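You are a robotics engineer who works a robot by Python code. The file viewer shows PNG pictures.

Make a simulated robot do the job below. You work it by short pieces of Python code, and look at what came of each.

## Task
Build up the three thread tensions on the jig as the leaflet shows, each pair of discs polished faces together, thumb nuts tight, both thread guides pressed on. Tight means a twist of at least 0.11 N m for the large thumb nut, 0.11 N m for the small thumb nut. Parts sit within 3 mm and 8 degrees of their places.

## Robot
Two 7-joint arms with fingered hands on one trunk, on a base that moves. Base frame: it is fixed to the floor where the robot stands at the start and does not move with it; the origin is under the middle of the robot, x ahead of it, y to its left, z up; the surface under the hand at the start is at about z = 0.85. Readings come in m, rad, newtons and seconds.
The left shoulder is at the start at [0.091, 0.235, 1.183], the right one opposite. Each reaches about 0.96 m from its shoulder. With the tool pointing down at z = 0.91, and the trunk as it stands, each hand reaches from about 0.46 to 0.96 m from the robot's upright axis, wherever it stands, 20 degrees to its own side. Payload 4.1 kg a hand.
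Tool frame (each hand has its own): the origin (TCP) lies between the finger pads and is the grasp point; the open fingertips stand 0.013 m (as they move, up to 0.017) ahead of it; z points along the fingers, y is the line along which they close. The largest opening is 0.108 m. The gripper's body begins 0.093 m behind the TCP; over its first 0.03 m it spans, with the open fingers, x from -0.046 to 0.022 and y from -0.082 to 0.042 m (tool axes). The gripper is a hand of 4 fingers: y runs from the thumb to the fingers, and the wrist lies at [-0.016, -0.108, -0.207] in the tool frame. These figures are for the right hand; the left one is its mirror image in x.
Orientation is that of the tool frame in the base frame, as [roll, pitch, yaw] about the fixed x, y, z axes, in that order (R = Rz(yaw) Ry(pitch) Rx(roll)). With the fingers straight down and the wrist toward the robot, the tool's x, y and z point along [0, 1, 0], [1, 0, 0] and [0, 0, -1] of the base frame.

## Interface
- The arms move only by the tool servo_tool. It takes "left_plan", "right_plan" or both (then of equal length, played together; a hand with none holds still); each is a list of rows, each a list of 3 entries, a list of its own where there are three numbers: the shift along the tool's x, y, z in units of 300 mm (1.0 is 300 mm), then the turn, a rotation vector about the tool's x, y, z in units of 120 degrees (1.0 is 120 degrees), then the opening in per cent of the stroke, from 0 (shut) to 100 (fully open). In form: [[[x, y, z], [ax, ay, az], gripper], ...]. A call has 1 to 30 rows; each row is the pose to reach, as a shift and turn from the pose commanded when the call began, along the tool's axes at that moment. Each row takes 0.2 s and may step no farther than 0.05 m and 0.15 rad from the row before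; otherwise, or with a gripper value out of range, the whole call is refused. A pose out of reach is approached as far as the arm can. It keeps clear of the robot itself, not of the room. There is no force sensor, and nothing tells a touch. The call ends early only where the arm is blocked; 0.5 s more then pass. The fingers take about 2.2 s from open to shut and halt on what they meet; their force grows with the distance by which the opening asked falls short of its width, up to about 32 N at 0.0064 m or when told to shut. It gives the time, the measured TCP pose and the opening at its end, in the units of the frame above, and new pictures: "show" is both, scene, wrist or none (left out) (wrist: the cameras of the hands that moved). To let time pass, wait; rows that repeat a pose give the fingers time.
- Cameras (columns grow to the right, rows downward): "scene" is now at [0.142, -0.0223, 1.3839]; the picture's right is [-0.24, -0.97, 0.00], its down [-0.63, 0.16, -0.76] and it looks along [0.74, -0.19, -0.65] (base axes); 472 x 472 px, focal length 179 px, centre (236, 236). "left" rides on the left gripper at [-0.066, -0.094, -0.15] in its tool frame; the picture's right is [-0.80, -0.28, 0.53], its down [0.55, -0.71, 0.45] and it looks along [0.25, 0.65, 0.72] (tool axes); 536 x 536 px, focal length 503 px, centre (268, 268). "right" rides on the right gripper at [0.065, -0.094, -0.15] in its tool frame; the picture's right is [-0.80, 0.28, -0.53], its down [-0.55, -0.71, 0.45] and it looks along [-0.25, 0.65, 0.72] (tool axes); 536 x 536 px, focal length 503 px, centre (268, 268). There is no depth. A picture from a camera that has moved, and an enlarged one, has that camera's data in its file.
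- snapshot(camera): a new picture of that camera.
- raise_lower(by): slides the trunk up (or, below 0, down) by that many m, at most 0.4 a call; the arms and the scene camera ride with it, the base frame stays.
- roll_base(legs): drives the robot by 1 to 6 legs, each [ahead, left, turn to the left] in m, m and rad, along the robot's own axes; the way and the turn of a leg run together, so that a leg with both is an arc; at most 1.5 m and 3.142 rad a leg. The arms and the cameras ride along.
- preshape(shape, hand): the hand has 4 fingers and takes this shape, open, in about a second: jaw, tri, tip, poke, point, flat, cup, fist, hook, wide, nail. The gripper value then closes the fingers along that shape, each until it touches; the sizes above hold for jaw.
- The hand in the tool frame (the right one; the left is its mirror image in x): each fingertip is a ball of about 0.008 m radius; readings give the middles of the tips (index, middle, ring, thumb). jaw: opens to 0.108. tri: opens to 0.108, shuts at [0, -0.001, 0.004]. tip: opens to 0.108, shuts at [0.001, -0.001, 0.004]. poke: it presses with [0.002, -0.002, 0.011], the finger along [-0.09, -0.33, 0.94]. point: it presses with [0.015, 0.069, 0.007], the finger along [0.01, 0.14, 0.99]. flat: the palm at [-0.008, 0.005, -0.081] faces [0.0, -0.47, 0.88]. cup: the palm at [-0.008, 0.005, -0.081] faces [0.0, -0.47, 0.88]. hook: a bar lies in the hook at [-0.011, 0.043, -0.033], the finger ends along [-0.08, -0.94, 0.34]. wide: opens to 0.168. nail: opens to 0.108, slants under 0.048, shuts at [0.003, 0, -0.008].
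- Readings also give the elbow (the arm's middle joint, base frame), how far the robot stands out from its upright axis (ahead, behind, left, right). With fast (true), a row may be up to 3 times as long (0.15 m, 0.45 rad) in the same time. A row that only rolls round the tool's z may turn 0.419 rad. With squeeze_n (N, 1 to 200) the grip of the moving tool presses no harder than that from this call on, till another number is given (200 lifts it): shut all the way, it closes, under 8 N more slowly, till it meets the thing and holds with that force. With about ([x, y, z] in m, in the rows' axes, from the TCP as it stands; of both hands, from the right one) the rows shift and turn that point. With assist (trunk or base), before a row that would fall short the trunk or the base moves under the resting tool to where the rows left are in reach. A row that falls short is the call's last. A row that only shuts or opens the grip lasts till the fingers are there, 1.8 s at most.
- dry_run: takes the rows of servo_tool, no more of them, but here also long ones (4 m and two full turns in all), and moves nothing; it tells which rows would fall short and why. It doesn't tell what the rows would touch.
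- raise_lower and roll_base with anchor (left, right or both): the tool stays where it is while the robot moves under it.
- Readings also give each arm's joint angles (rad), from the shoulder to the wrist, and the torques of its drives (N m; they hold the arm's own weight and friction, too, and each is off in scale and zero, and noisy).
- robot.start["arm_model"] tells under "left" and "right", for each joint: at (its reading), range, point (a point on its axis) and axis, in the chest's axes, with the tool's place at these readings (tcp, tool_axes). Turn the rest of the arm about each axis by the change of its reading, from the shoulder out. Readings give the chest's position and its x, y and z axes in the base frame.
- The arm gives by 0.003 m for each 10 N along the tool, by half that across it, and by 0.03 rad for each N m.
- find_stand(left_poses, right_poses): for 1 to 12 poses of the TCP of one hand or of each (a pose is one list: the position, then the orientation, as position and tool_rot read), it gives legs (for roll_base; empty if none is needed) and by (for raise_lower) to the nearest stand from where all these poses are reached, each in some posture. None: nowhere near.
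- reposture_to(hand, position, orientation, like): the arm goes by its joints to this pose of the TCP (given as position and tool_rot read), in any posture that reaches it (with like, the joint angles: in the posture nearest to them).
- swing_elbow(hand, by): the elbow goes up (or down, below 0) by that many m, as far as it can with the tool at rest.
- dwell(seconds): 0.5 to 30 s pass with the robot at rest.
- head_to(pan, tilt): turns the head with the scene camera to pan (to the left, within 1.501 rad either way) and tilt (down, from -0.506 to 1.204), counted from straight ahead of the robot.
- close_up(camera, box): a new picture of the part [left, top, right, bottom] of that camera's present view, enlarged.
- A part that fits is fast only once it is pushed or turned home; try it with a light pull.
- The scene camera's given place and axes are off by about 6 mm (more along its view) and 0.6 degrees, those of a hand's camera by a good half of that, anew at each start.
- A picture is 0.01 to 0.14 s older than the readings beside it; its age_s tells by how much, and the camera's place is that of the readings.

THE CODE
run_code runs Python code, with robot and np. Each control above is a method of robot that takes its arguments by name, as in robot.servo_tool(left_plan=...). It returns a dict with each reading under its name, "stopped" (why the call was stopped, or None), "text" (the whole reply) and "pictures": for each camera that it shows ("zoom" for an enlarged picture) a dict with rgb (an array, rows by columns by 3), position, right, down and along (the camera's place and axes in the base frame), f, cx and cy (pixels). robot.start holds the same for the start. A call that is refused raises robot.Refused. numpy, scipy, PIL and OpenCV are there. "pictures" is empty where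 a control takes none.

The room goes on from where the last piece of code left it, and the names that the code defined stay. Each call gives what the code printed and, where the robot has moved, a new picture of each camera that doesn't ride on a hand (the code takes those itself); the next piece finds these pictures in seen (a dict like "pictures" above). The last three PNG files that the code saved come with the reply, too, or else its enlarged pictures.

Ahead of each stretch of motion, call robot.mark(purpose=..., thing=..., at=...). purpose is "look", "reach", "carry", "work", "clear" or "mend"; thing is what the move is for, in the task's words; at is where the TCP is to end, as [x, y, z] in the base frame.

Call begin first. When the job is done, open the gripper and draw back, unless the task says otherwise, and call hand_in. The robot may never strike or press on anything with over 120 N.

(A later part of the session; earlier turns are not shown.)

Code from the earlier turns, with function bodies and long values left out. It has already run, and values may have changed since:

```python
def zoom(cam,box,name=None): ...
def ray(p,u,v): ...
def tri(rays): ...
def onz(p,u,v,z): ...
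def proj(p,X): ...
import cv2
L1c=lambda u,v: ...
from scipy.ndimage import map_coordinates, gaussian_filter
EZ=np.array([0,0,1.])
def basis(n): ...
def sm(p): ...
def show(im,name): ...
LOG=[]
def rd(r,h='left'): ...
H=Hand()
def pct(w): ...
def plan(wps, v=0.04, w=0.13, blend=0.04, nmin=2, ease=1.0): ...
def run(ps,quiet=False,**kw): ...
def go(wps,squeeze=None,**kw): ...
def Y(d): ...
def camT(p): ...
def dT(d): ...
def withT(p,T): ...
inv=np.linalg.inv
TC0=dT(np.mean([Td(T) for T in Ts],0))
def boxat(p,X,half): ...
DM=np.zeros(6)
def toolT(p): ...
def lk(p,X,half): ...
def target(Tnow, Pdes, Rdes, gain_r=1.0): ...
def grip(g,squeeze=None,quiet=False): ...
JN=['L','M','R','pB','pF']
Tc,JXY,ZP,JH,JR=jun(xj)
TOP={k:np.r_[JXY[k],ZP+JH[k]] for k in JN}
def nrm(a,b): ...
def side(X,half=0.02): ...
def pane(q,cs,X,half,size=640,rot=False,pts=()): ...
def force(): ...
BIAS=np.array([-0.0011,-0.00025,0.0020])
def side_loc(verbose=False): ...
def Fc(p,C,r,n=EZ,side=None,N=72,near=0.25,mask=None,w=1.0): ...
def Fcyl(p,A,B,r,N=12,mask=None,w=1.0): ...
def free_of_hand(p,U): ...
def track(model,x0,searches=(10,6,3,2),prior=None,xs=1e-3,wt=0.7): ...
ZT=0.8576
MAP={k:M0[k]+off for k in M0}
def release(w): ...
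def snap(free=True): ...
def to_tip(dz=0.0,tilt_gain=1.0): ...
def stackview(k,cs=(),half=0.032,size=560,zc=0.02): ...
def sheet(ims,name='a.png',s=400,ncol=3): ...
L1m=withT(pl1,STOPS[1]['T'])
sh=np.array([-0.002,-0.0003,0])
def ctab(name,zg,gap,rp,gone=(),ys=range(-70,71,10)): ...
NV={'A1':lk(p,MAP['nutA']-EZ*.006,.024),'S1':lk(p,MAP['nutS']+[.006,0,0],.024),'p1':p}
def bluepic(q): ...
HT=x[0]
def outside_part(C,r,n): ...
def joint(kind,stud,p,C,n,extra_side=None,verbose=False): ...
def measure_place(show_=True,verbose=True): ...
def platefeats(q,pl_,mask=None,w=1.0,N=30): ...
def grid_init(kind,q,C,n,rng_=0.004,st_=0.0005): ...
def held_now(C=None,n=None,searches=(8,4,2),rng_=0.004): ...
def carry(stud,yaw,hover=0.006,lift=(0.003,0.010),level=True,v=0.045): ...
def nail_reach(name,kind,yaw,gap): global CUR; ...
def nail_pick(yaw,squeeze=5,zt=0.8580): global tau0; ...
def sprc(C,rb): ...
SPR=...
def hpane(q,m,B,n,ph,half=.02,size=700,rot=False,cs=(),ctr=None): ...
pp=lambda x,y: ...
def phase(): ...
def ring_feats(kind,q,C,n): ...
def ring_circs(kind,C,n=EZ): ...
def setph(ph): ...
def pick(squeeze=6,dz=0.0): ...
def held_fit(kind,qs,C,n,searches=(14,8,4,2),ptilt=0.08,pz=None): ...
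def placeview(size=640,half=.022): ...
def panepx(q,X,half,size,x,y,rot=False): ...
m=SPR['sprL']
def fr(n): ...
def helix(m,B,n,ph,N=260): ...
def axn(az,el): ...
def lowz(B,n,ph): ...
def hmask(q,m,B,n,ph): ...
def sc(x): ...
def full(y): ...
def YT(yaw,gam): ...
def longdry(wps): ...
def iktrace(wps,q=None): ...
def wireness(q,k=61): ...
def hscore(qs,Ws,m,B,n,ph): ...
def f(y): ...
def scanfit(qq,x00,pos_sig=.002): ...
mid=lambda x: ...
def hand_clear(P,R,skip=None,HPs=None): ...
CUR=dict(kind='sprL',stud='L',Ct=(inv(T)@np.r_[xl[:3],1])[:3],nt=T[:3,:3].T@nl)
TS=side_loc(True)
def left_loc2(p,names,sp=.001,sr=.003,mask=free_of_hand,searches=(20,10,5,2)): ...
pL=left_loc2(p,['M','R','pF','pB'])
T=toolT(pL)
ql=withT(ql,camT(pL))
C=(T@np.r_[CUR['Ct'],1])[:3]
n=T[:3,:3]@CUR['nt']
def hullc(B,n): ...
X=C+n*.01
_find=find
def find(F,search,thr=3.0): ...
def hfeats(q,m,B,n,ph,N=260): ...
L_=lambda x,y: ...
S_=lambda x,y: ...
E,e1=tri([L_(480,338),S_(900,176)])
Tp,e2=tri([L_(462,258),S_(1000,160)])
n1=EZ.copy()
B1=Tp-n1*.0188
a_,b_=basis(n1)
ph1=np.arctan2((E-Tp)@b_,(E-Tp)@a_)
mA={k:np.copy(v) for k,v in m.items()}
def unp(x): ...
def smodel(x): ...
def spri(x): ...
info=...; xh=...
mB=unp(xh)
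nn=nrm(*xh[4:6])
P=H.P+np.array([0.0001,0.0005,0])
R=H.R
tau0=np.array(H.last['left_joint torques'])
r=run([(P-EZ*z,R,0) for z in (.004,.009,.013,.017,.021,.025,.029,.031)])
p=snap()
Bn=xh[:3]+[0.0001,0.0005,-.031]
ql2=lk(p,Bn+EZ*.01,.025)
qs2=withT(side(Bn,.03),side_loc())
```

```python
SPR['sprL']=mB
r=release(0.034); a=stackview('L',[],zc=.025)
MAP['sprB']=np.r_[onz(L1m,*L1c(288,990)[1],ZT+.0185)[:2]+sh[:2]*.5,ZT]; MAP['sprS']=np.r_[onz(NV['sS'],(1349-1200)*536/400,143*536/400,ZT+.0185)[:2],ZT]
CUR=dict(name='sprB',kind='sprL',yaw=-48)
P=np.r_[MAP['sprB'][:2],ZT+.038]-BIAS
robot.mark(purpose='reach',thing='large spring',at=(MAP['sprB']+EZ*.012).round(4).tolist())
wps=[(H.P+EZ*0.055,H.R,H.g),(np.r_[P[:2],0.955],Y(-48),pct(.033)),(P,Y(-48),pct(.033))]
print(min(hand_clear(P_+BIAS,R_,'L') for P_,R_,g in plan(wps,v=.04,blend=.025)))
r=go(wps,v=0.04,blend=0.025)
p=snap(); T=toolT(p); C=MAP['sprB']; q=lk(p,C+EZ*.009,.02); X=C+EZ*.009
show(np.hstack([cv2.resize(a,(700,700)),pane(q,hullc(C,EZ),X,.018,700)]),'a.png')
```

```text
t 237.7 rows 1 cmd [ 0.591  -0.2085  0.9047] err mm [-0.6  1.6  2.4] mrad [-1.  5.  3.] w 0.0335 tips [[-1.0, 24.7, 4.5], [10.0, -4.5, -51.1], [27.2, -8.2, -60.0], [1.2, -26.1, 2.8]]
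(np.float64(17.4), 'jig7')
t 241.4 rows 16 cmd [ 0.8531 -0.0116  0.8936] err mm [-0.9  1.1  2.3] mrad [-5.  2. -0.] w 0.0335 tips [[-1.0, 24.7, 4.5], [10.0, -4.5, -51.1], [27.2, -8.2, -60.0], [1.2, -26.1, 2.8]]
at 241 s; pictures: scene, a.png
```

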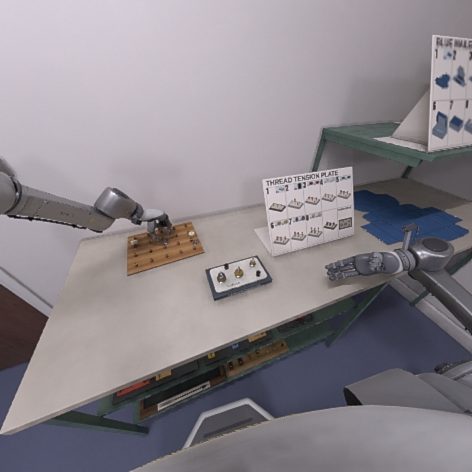

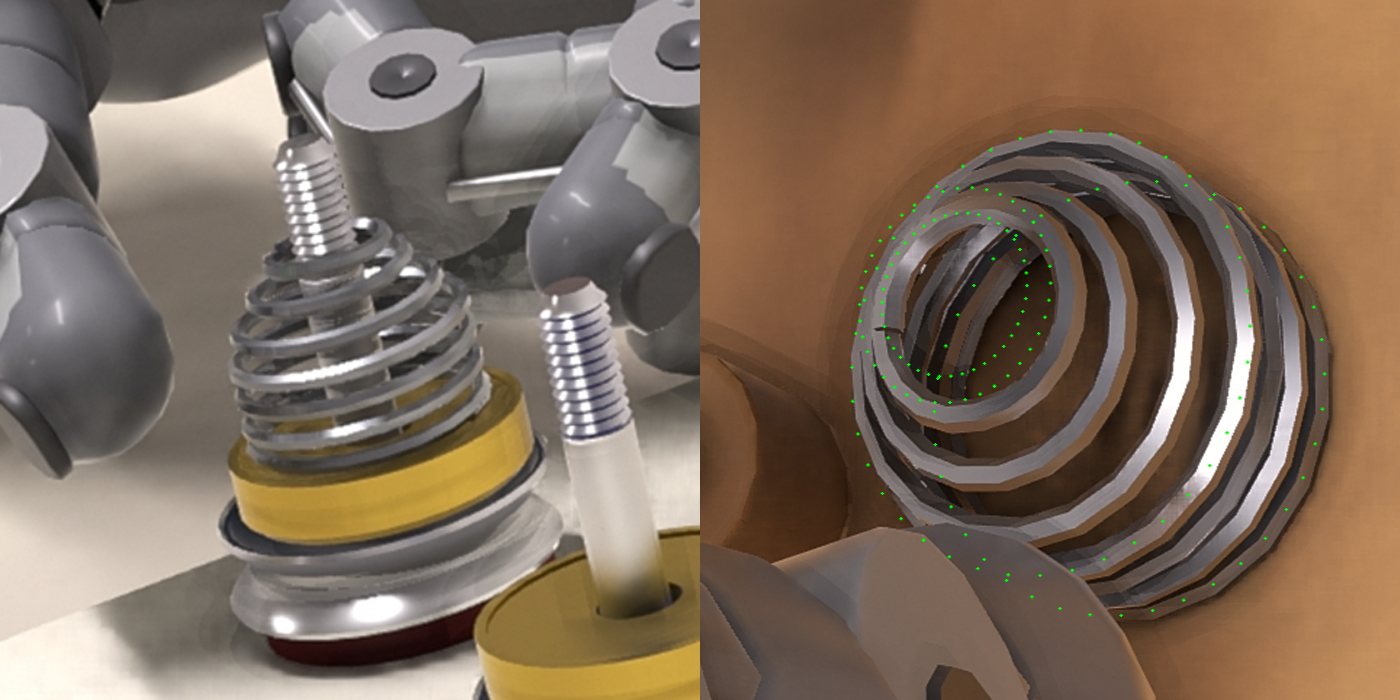

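```python
E=onz(q,*panepx(q,X,.018,700,888-700,330),ZT+.019); a_,b_=basis(EZ); ph1=np.arctan2((E-C)@b_,(E-C)@a_)
x,info=track(lambda x:hfeats(q,mB,x[:3],EZ,x[3]),np.r_[C,ph1],(10,6,3,2),prior=lambda x:np.r_[(x[2]-ZT)/.0003,(x[3]-ph1)/.15],xs=np.array([1e-3]*3+[.05])); print((x[:3]-C)*1000,info)
setph(x[3]); CUR.update(C=x[:3].copy(),T=T); a=hpane(q,mB,x[:3],EZ,x[3],half=.018,size=530)
def spring_pick(squeeze=3,zt=None):
    global tau0
    kind,yaw=CUR['kind'],CUR['yaw']; C=CUR['C']; T=CUR['T']
    Pd=np.r_[C[:2],ZT+0.0112 if zt is None else zt]-Y(yaw)@np.array([0.0,-0.0005,0]); P,R=target(T,Pd,Y(yaw),gain_r=0.0)
    tau0=np.array(H.last['left_joint torques'])
    r=go([(np.r_[P[:2],0.6*H.P[2]+0.4*P[2]],R,H.g),(P,R,H.g)],v=0.012,blend=0.004); print('F',force())
    e=rd(r)[0]-H.P-BIAS
    if r['stopped'] or e[2]>0.004: print('NOT DOWN',e); return False
    r=grip(0,squeeze=squeeze); CUR['pht']=H.R.T@CUR['phw']
    held_now(C,EZ,rng_=0.0015); return True
ok=spring_pick(); C=CUR['C']; qs=side(C+EZ*.01,0.03); sheet([a,CUR['img'],pane(qs,[],C+EZ*.01,.025,560,rot=True)],s=530)
```

```text
[-0.03722297  0.12791187  0.02851572] [(11, 32), (31, 64)]
t 242.8 rows 5 cmd [ 0.8532 -0.0121  0.8668] err mm [-1.  -0.7  5.2] mrad [-5. -3.  3.] w 0.0339 tips [[-1.0, 24.4, 4.6], [10.0, -4.5, -51.1], [27.2, -8.2, -60.0], [2.6, -25.5, 2.9]]
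F [ 0.9 -0.1  4.7]
t 243.5 rows 1 cmd [ 0.8532 -0.0121  0.8668] err mm [-0.6 -1.   5.6] mrad [-8. -4.  1.] w 0.0187 tips [[0.1, 20.8, 4.4], [10.0, -4.5, -51.1], [27.2, -8.2, -60.0], [1.2, -17.7, 3.2]]
held in tool [-1.2 -1.3 12.8] tilt [ 3.5 -2.9] [(17, 30), (36, 47)]
at 244 s; pictures: scene, a.png
```

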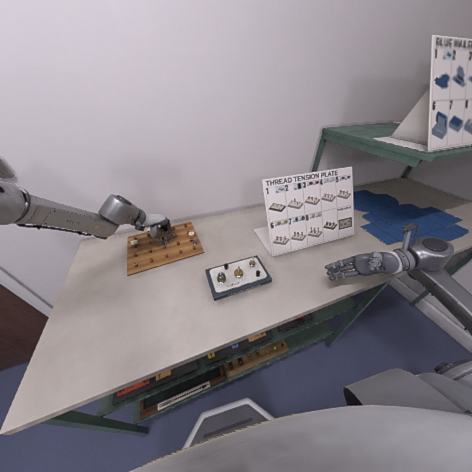

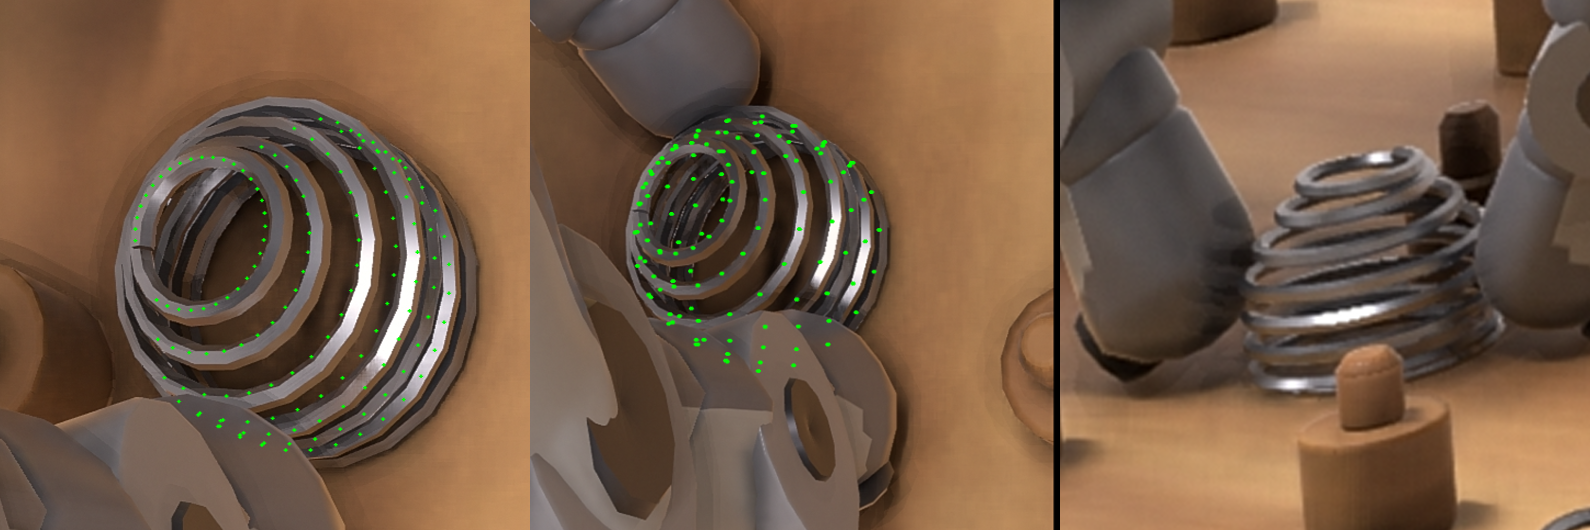

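```python
robot.mark(purpose='carry',thing='large spring',at=np.r_[JXY['M'],ZP+0.031].round(4).tolist())
r=run([(H.P+EZ*z,H.R,0) for z in (0.0015,0.002,0.0022,0.0024,0.006,0.013,0.021,0.026)],squeeze_n=4)
p=snap(); T=toolT(p); C=(T@np.array([0,0,.0125,1]))[:3]; q=lk(p,C+EZ*.009,.022); qs=side(C+EZ*.01,0.03)
show(np.hstack([pane(q,hullc(C,EZ),C+EZ*.009,.02,600),pane(qs,[],C+EZ*.01,.025,600,rot=True)]),'a.png')
```

```text
t 245.5 rows 8 cmd [ 0.8532 -0.0121  0.8928] err mm [-1.6  1.   2.5] mrad [-5. -0.  4.] w 0.0115 tips [[-0.1, 15.8, 5.6], [9.0, -3.4, -58.4], [25.8, -7.2, -66.8], [1.6, -18.1, 3.9]]
at 246 s; pictures: scene, a.png
```

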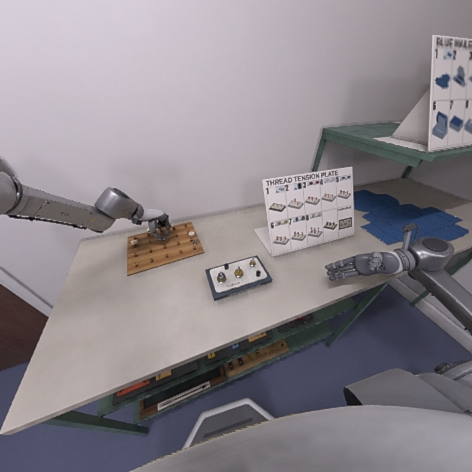

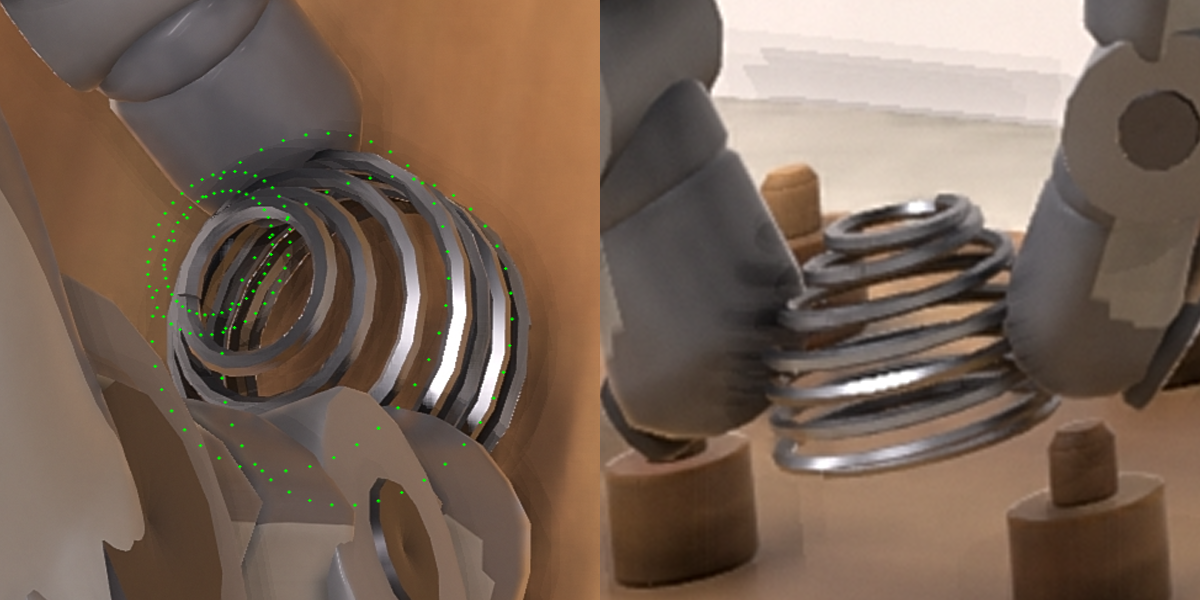

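```python
q0_=q; r=robot.dwell(seconds=2.0); H.last=r; print(r['left_fingertips'],r['left_grip_width'])
p=snap(); q=lk(p,C+EZ*.009,.022); q=withT(zoom('left',boxat(withT(p,camT(q0_)),C+EZ*.009,.022)),camT(q0_)); qs=side(C+EZ*.01,0.03)
a=np.asarray(q0_['rgb']).astype(np.uint8); b=np.asarray(q['rgb']).astype(np.uint8); print(q0_['cx'],q['cx'])
show(np.hstack([np.dstack([a[...,1],b[...,1],b[...,1]]),pane(qs,[],C+EZ*.01,.025,536,rot=True)]),'a.png')
```

```text
[[-0.0001, 0.0158, 0.0056], [0.009, -0.0034, -0.0584], [0.0258, -0.0072, -0.0668], [0.0016, -0.0181, 0.0039]] 0.0115
206.8 206.8
at 248 s; pictures: scene, a.png
```

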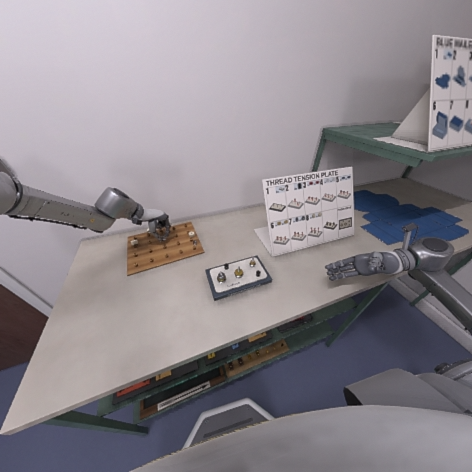

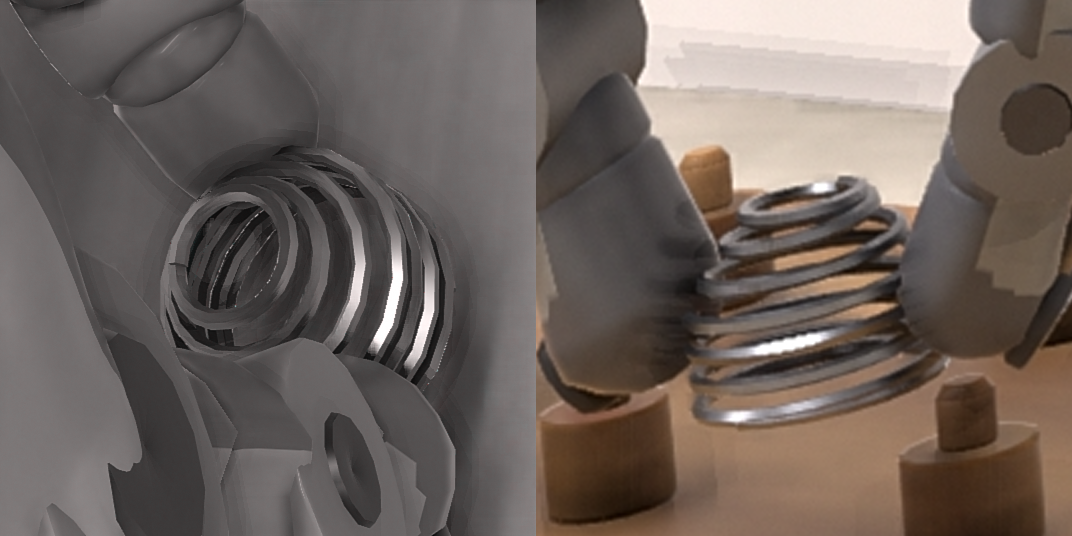

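```python
CUR['Ct']=np.array([0.0,-0.0012,0.0138]); CUR['nt']=np.array([0,0,-1.])
r=carry('M',-20,hover=0.008,lift=(),v=0.04)
def spring_look(stud):
    global ql2,qs2,X,T,pL
    p=snap(); pL=left_loc2(p,[k for k in JN if k!=stud],sp=.0006,sr=.002,searches=(14,8,4,2)); T=toolT(pL); TS=side_loc()
    C=(T@np.r_[CUR['Ct'],1])[:3]; n=T[:3,:3]@CUR['nt']; X=C+n*.008
    ql2=lk(pL,X,.02); qs2=withT(side(X,.02),TS); cs=[(TOP[stud],JR[0]),(TOP[stud]-EZ*HT,.003)]
    show(np.hstack([pane(ql2,cs,X,.02,700),pane(qs2,cs,X,.02,700,rot=True)]),'a.png'); print('tool-cmd-bias',((T[:3,3]-H.P-BIAS)*1000).round(1))
spring_look('M')
```

```text
t 250.6 rows 13 cmd [ 0.5971 -0.2738  0.9416] err mm [-1.2  1.2  1.4] mrad [-3. -0.  2.] w 0.0115 tips [[-0.1, 15.8, 5.6], [9.1, -2.8, -60.0], [25.8, -7.2, -66.8], [1.6, -18.1, 3.9]]
left loc [0.5 0.7 0.2 0.5 1.5 2.3] ['L', 'R', 'pB', 'pF'] [(24, 24), (9, 13), (6, 7), (22, 24), (15, 15), (6, 10), (9, 10), (13, 24), (7, 20)]
tool-cmd-bias [ 1.   0.5 -0.4]
at 251 s; pictures: scene, a.png
```

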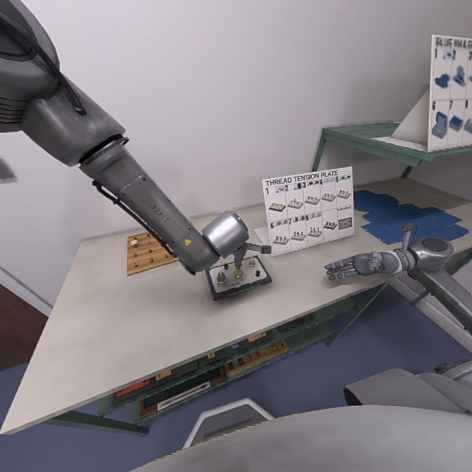

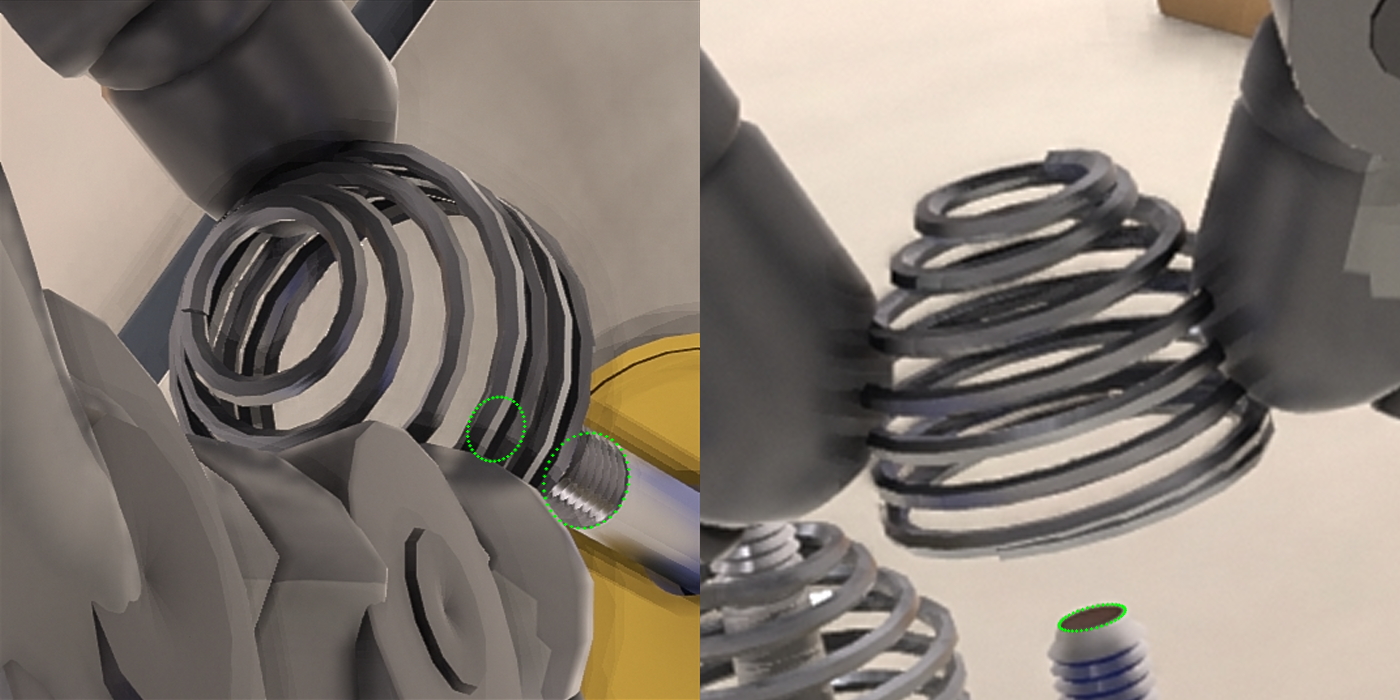

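```python
def spring_fit(mm,endL,endS,topL,topS,half=.02,htop=.0185):
    L_=lambda x,y:ray(ql2,*panepx(ql2,X,half,700,x,y)); S_=lambda x,y:ray(qs2,*panepx(qs2,X,half,700,x-700,y,True))
    E,e1=tri([L_(*endL),S_(*endS)]); Tp,e2=tri([L_(*topL),S_(*topS)])
    a_,b_=basis(EZ); ph1=np.arctan2((E-Tp)@b_,(E-Tp)@a_)
    xh,info=track(lambda x:hfeats(ql2,mm,x[:3],nrm(*x[4:6]),x[3])+hfeats(qs2,mm,x[:3],nrm(*x[4:6]),x[3]),np.r_[Tp-EZ*htop,ph1,0,0],(12,8,5,3,2),prior=lambda x:np.r_[(x[3]-ph1)/.15],xs=np.r_[[1e-3]*3,[.05]*3])
    nn=nrm(*xh[4:6]); k=CUR['stud']
    print('clicked top-stud',((Tp-TOP[k])*1000).round(1),round(e2[0]*1000,2),'B-top',((xh[:3]-TOP[k])*1000).round(2),'tilt',np.degrees(xh[4:6]).round(1),info)
    CUR.update(T=T,C=xh[:3],B=xh[:3],n=nn,Ct=(inv(T)@np.r_[xh[:3],1])[:3],nt=T[:3,:3].T@nn); setph(xh[3]); CUR['pht']=H.R.T@CUR['phw']
    show(np.hstack([hpane(ql2,mm,xh[:3],nn,xh[3],half=.018,size=560),hpane(qs2,mm,xh[:3],nn,xh[3],half=.018,size=560,rot=True)]),'a.png')
spring_fit(mB,(196,313),(1048,163),(272,292),(1018,193))
```

```text
clicked top-stud [ 0.9 -0.2 24.9] 0.02 B-top [1.02 0.09 6.25] tilt [-0.6 -0.9] [(32, 58), (34, 71), (29, 65), (40, 78)]
at 251 s; pictures: a.png
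```

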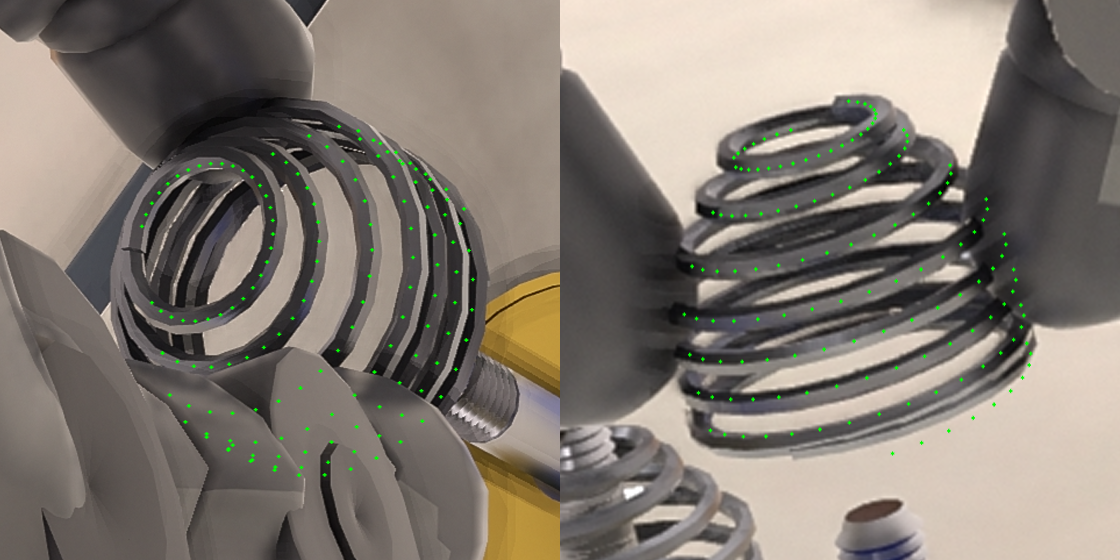

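```python
def slide(zbot,step=0.005):
    global tau0
    P,R=to_tip(0.001); Pe=P-EZ*(TOP[CUR['stud']][2]+.001-ZP-zbot); tau0=np.array(H.last['left_joint torques'])
    zs=np.r_[np.arange(P[2],Pe[2]+0.002,-step),Pe[2]]
    r=run([(np.r_[P[:2],(H.P[2]+P[2])/2],R,0)]+[(np.r_[P[:2],z],R,0) for z in zs]); print('F',force()); return r
r=slide(0.0172); a=stackview('M',[],zc=.028)
e=rd(r)[0]-H.P-BIAS; tips=np.array(r['left_fingertips'])
show(a,'a.png')
```

```text
t 252.6 rows 8 cmd [ 0.5962 -0.2736  0.9079] err mm [-0.1 -0.1  3. ] mrad [-1. -1.  1.] w 0.0138 tips [[-0.1, 15.8, 5.6], [9.1, -2.8, -60.0], [26.8, -5.4, -67.3], [0.1, -17.0, 2.5]]
F [0.5 0.8 0.7]
at 253 s; pictures: scene, a.png
```

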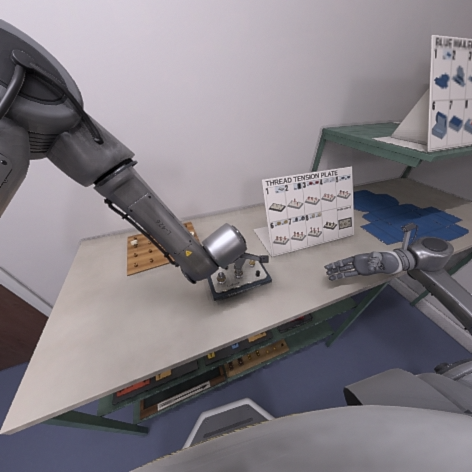

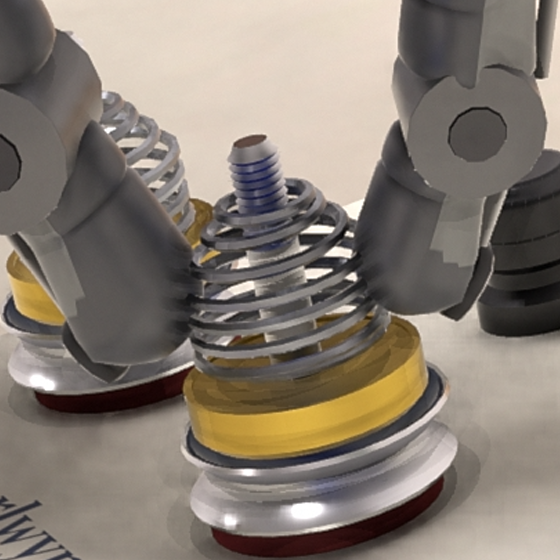

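```python
r=release(0.032); a=stackview('M',[],zc=.028)
mS={k:np.copy(v) for k,v in mB.items()}; mS['r']=.0044+(mB['r']-.0044)*(8.0-4.4)/(10.9-4.4); SPR['sprS']=mS
CUR=dict(name='sprS',kind='sprS',yaw=-60)
P=np.r_[MAP['sprS'][:2],ZT+.038]-BIAS
robot.mark(purpose='reach',thing='small spring',at=(MAP['sprS']+EZ*.012).round(4).tolist())
r=go([(np.r_[H.P[:2],0.96],H.R,H.g),(np.r_[P[:2],0.945],Y(-60),pct(.027)),(P,Y(-60),pct(.027))],v=0.045,blend=0.03); print(r['left_elbow'],r['left_joint angles'])
p=snap(); T=toolT(p); C=MAP['sprS']; q=lk(p,C+EZ*.009,.02); X=C+EZ*.009
def hullS(B,n): return [(B+n*.0006,.0085,n),(B+n*.0095,.0085,n),(B+n*.0185,.0054,n),(B+n*.0185,.0041,n)]
show(np.hstack([cv2.resize(a,(700,700)),pane(q,hullS(C,EZ),X,.018,700)]),'a.png')
```

```text
t 254.2 rows 1 cmd [ 0.5962 -0.2736  0.9079] err mm [0.3 0.  3. ] mrad [2. 3. 1.] w 0.0332 tips [[0.2, 23.8, 4.6], [8.2, -5.0, -52.0], [26.4, -7.7, -59.8], [1.9, -23.9, 2.7]]
t 257.0 rows 11 cmd [ 0.8129 -0.1356  0.8936] err mm [-0.4  0.8  1.5] mrad [ 3.  0. -1.] w 0.0284 tips [[-0.4, 21.2, 4.1], [9.9, -3.5, -51.6], [27.0, -8.1, -59.3], [1.3, -21.7, 3.5]]
[0.5463, 0.1305, 1.3057] [1.881, 0.565, -2.436, 1.44, 0.518, 0.257, 1.545]
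at 257 s; pictures: scene, a.png
```

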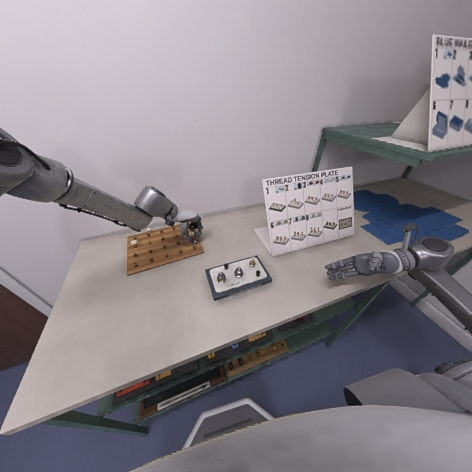

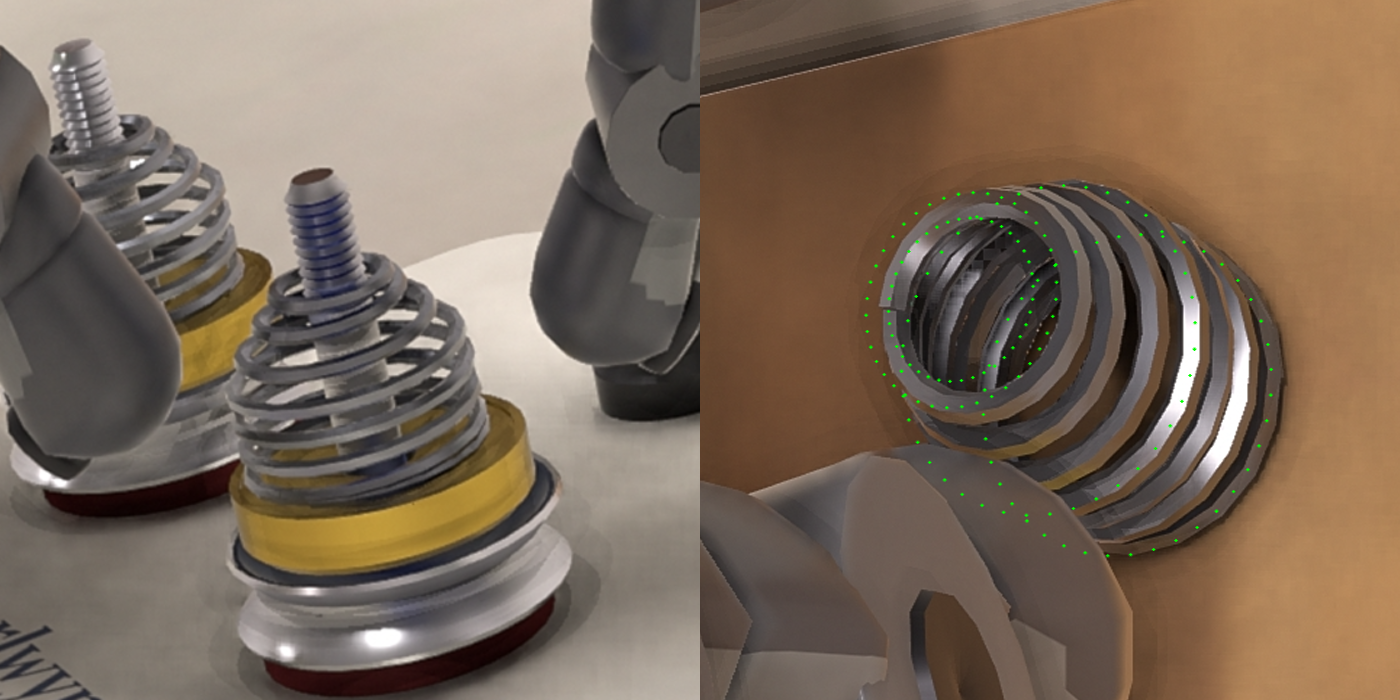

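```python
show(pane(q,[],X,.018,700),'a.png')
```

```text
at 257 s; pictures: a.png
```

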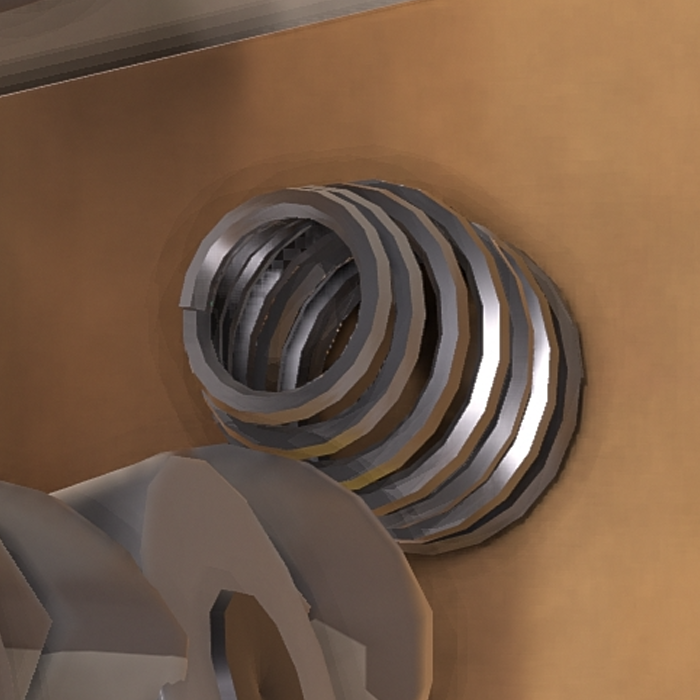

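```python
print(C,X,MAP['sprS'])
E=onz(q,*panepx(q,X,.018,700,193,308),ZT+.019)
Tp=onz(q,*panepx(q,X,.018,700,284,305),ZT+.019)
print('top',Tp,'E',E, (Tp-C)*1000)
a_,b_=basis(EZ); ph=np.arctan2((E-Tp)@b_,(E-Tp)@a_); print(ph)
xh,info=track(lambda x:hfeats(q,mS,np.r_[x[:2],ZT],EZ,x[2]),np.r_[Tp[:2],ph],(10,6,4,2),prior=lambda x:np.r_[(x[2]-ph)/.15],xs=np.r_[1e-3,1e-3,.05])
print(xh,info,(xh[:2]-C[:2])*1000)
show(np.hstack([hpane(q,mS,np.r_[xh[:2],ZT],EZ,xh[2],half=.018,size=700),pane(q,hullS(np.r_[Tp[:2],ZT],EZ),X,.018,700)]),'a.png')
```

```text
[ 0.81180797 -0.13586522  0.8576    ] [ 0.81180797 -0.13586522  0.8666    ] [ 0.81180797 -0.13586522  0.8576    ]
top [ 0.81010991 -0.13542684  0.8766    ] E [ 0.81531164 -0.13525512  0.8766    ] [-1.69805102  0.43837332 19.        ]
-3.108592630654363
[ 0.80949092 -0.13535457 -3.07004017] [(16, 34), (27, 56)] [-2.31704966  0.51064648]
at 257 s; pictures: a.png
```

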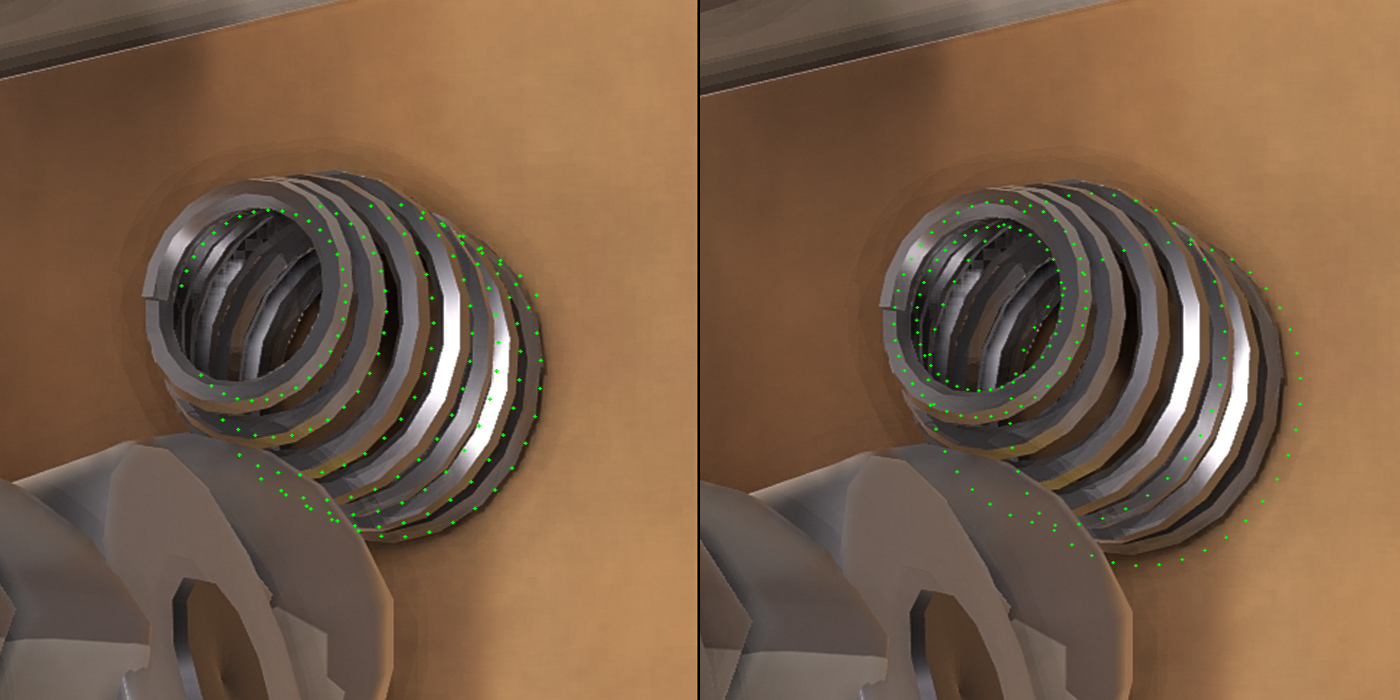

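```python
from scipy.optimize import least_squares
pts=[(548,272),(575,320),(583,370),(575,430),(548,490),(505,530),(440,553)]
W=np.array([onz(q,*panepx(q,X,.018,700,*u),ZT+.0004) for u in pts])
o=least_squares(lambda c:np.hypot(*(W[:,:2]-c).T)-.0085,C[:2]); print(o.x,(o.fun*1000).round(2))
Cb=np.r_[o.x,ZT]
for h in (.017,.018,.019): print(h,onz(q,*panepx(q,X,.018,700,284,305),ZT+h))
show(pane(q,hullS(Cb,EZ),X,.018,700),'a.png')
```

```text
[ 0.81117196 -0.13605043] [ 0.1   0.02 -0.08 -0.1   0.08  0.05  0.  ]
0.017 [ 0.81129221 -0.13597865  0.8746    ]
0.018 [ 0.81070106 -0.13570275  0.8756    ]
0.019 [ 0.81010991 -0.13542684  0.8766    ]
at 257 s; pictures: a.png
```

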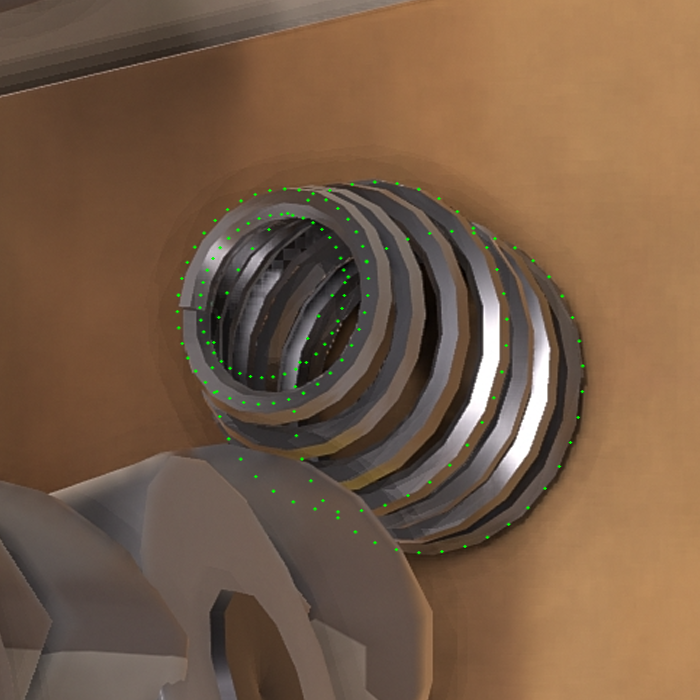

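```python
setph(ph); CUR.update(C=np.r_[0.8111,-0.1360,ZT],T=T)
robot.mark(purpose='reach',thing='small spring',at=[0.8111,-0.136,round(ZT+.0112,4)])
ok=spring_pick(3); print(ok)
p=snap(); T=toolT(p); X=np.r_[0.8111,-0.1360,ZT+.009]; q=lk(p,X,.022)
show(pane(q,hullS(X-EZ*.009,EZ),X,.022,700),'a.png')
```

```text
t 258.3 rows 5 cmd [ 0.8122 -0.1363  0.867 ] err mm [-1.2  1.2  3.8] mrad [ 1. -1. -1.] w 0.0286 tips [[-0.4, 21.2, 4.1], [9.9, -3.5, -51.6], [27.0, -8.1, -59.3], [1.3, -21.7, 3.5]]
F [ 1.  -1.   2.9]
t 259.0 rows 1 cmd [ 0.8122 -0.1363  0.867 ] err mm [-0.1  0.5  4.9] mrad [-3. -4.  1.] w 0.0166 tips [[0.3, 19.5, 5.0], [9.9, -3.5, -51.6], [27.0, -8.1, -59.3], [0.3, -16.8, 2.6]]
held in tool [-0.4  0.5 14.2] tilt [-0.8  0.9] [(10, 27), (45, 62)]
True
at 259 s; pictures: scene, a.png
```

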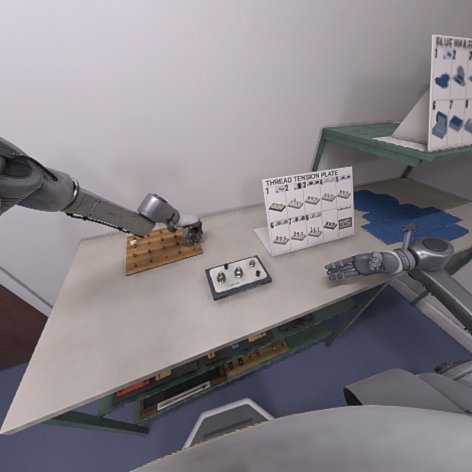

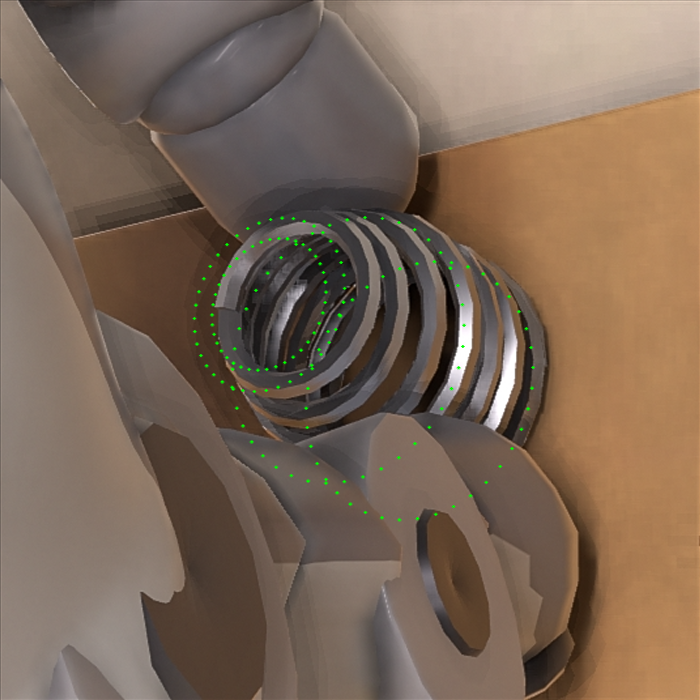

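```python
robot.mark(purpose='carry',thing='small spring',at=[0.6253,-0.3322,0.905])
P0=H.P.copy()
r=run([(P0+EZ*z,H.R,0) for z in (.0015,.002,.0022,.0024)],squeeze_n=4)
tp=np.array(r['left_fingertips']); gap=tp[0,1]-tp[3,1]-.015; print('gap',gap)
p=snap(); T=toolT(p); q=lk(p,X,.022); ims=[pane(q,hullS(X-EZ*.009,EZ),X,.022,700)]
show(np.hstack(ims),'a.png')
```

```text
t 260.3 rows 4 cmd [ 0.8122 -0.1363  0.8694] err mm [-1.3  1.   1.7] mrad [ 1. -1. -1.] w 0.0076 tips [[-1.0, 12.9, 5.3], [8.4, -2.9, -58.8], [27.3, -6.7, -66.6], [0.3, -14.8, 3.2]]
gap 0.012700000000000003
at 260 s; pictures: scene, a.png
```

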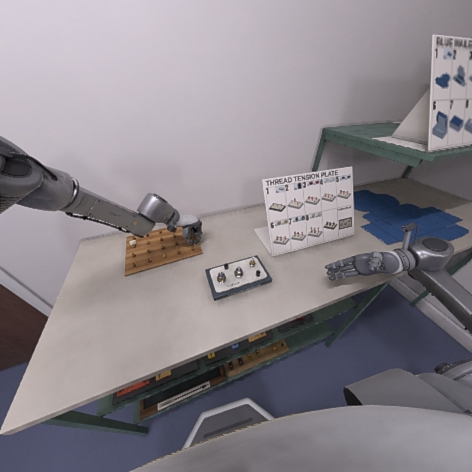

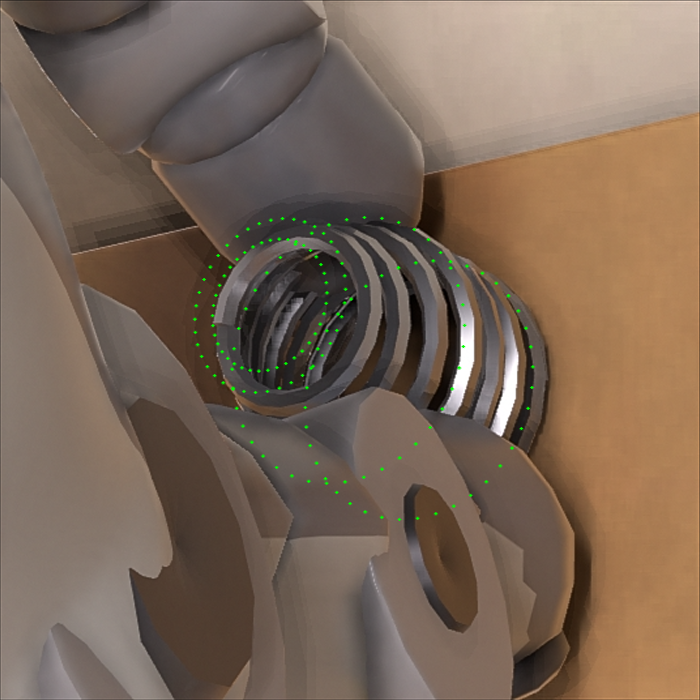

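```python
for l in LOG[-34:]:
    tp=np.array(l[6]); print(round(l[0],1),l[1].round(4),l[5],round((tp[0,1]-tp[3,1]-.015)*1000,1),(tp[[0,3]]*1000).round(1).tolist())
```

```text
188.2 [ 0.8134 -0.0967  0.8559] 0.0245 26.6 [[-2.4, 21.4, -6.4], [0.0, -20.2, -8.2]]
189.5 [ 0.8134 -0.0967  0.8839] 0.0184 19.8 [[-2.1, 17.7, -7.6], [-0.5, -17.1, -8.7]]
192.8 [ 0.5957 -0.2728  0.9319] 0.0193 20.5 [[-1.6, 18.4, -6.7], [-0.5, -17.1, -8.7]]
194.7 [ 0.5951 -0.2734  0.8913] 0.0193 20.5 [[-1.6, 18.4, -6.7], [-0.5, -17.1, -8.7]]
196.2 [ 0.5951 -0.2734  0.8913] 0.0369 38.6 [[-0.5, 26.3, -6.7], [1.0, -27.3, -8.8]]
199.9 [0.7411 0.0447 0.8836] 0.0306 31.3 [[-0.8, 23.0, -7.8], [-0.5, -23.3, -8.5]]
201.1 [0.7402 0.0436 0.8568] 0.0305 31.3 [[-0.8, 23.0, -7.8], [-0.5, -23.3, -8.5]]
202.6 [0.7402 0.0436 0.8568] 0.0127 13.3 [[-1.5, 13.2, -7.4], [-1.1, -15.1, -9.6]]
203.8 [0.7402 0.0436 0.8848] 0.011 12.3 [[-1.5, 13.2, -7.4], [-1.2, -14.1, -8.3]]
207.7 [ 0.6251 -0.3324  0.9313] 0.0096 13.9 [[-2.4, 14.6, -7.2], [-1.0, -14.3, -8.4]]
209.5 [ 0.626  -0.3328  0.893 ] 0.0097 12.2 [[-3.1, 12.9, -6.4], [-1.0, -14.3, -8.4]]
210.8 [ 0.626  -0.3328  0.893 ] 0.0273 29.0 [[-1.2, 22.2, -7.3], [0.6, -21.8, -8.0]]
212.6 [ 0.68  -0.24   0.968] 0.0273 29.0 [[-1.2, 22.2, -7.3], [0.6, -21.8, -8.0]]
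216.6 [0.8256 0.0943 0.894 ] 0.0356 34.0 [[0.3, 24.2, 3.5], [2.0, -24.8, 3.3]]
217.8 [0.8235 0.0938 0.8714] 0.033 34.0 [[0.3, 24.2, 3.5], [2.0, -24.8, 3.3]]
219.3 [0.8235 0.0938 0.8714] 0.0165 17.5 [[0.2, 16.2, 3.4], [-0.2, -16.3, 2.7]]
222.8 [ 0.5887 -0.2125  0.9407] 0.0121 11.8 [[-1.4, 13.5, 4.0], [-0.5, -13.3, 3.2]]
226.6 [ 0.6433 -0.0492  0.8949] 0.0315 35.1 [[-0.5, 24.5, 5.0], [2.0, -25.6, 2.9]]
227.9 [ 0.6429 -0.0516  0.8627] 0.0324 34.9 [[-0.5, 24.5, 5.0], [1.5, -25.4, 2.7]]
229.2 [ 0.6429 -0.0516  0.8627] 0.0178 19.0 [[-1.6, 16.0, 4.9], [1.1, -18.0, 2.9]]
234.0 [ 0.5909 -0.209   0.9357] 0.0173 19.0 [[-1.6, 16.0, 4.9], [1.1, -18.0, 2.9]]
236.0 [ 0.591  -0.2085  0.9047] 0.0173 19.0 [[-1.6, 16.0, 4.9], [0.5, -18.0, 3.0]]
237.7 [ 0.591  -0.2085  0.9047] 0.0335 35.8 [[-1.0, 24.7, 4.5], [1.2, -26.1, 2.8]]
241.4 [ 0.8531 -0.0116  0.8936] 0.0335 35.8 [[-1.0, 24.7, 4.5], [1.2, -26.1, 2.8]]
242.8 [ 0.8532 -0.0121  0.8668] 0.0339 34.9 [[-1.0, 24.4, 4.6], [2.6, -25.5, 2.9]]
243.5 [ 0.8532 -0.0121  0.8668] 0.0187 23.5 [[0.1, 20.8, 4.4], [1.2, -17.7, 3.2]]
245.5 [ 0.8532 -0.0121  0.8928] 0.0115 18.9 [[-0.1, 15.8, 5.6], [1.6, -18.1, 3.9]]
250.6 [ 0.5971 -0.2738  0.9416] 0.0115 18.9 [[-0.1, 15.8, 5.6], [1.6, -18.1, 3.9]]
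252.6 [ 0.5962 -0.2736  0.9079] 0.0138 17.8 [[-0.1, 15.8, 5.6], [0.1, -17.0, 2.5]]
254.2 [ 0.5962 -0.2736  0.9079] 0.0332 32.7 [[0.2, 23.8, 4.6], [1.9, -23.9, 2.7]]
257.0 [ 0.8129 -0.1356  0.8936] 0.0284 27.9 [[-0.4, 21.2, 4.1], [1.3, -21.7, 3.5]]
258.3 [ 0.8122 -0.1363  0.867 ] 0.0286 27.9 [[-0.4, 21.2, 4.1], [1.3, -21.7, 3.5]]
259.0 [ 0.8122 -0.1363  0.867 ] 0.0166 21.3 [[0.3, 19.5, 5.0], [0.3, -16.8, 2.6]]
260.3 [ 0.8122 -0.1363  0.8694] 0.0076 12.7 [[-1.0, 12.9, 5.3], [0.3, -14.8, 3.2]]
at 260 s; pictures: none, as the robot has not moved
```

```python
CUR['Ct']=np.array([0,-.0012,.0138]); CUR['nt']=np.array([0,0,-1.])
r=carry('R',-20,hover=.008,lift=(.003,.009,.017),v=.04)
spring_look('R')
```

```text
t 263.6 rows 14 cmd [ 0.6275 -0.3324  0.9416] err mm [-0.9  1.4  2.6] mrad [1. 7. 0.] w 0.0076 tips [[-1.2, 11.9, 5.7], [9.1, -3.1, -58.3], [27.3, -6.7, -66.6], [0.3, -14.8, 3.2]]
left loc [-0.  -0.3  0.4  0.5  1.4  0.1] ['pF'] [(6, 13), (21, 21)]
tool-cmd-bias [-0.4  0.4 -0.2]
at 264 s; pictures: scene, a.png
```

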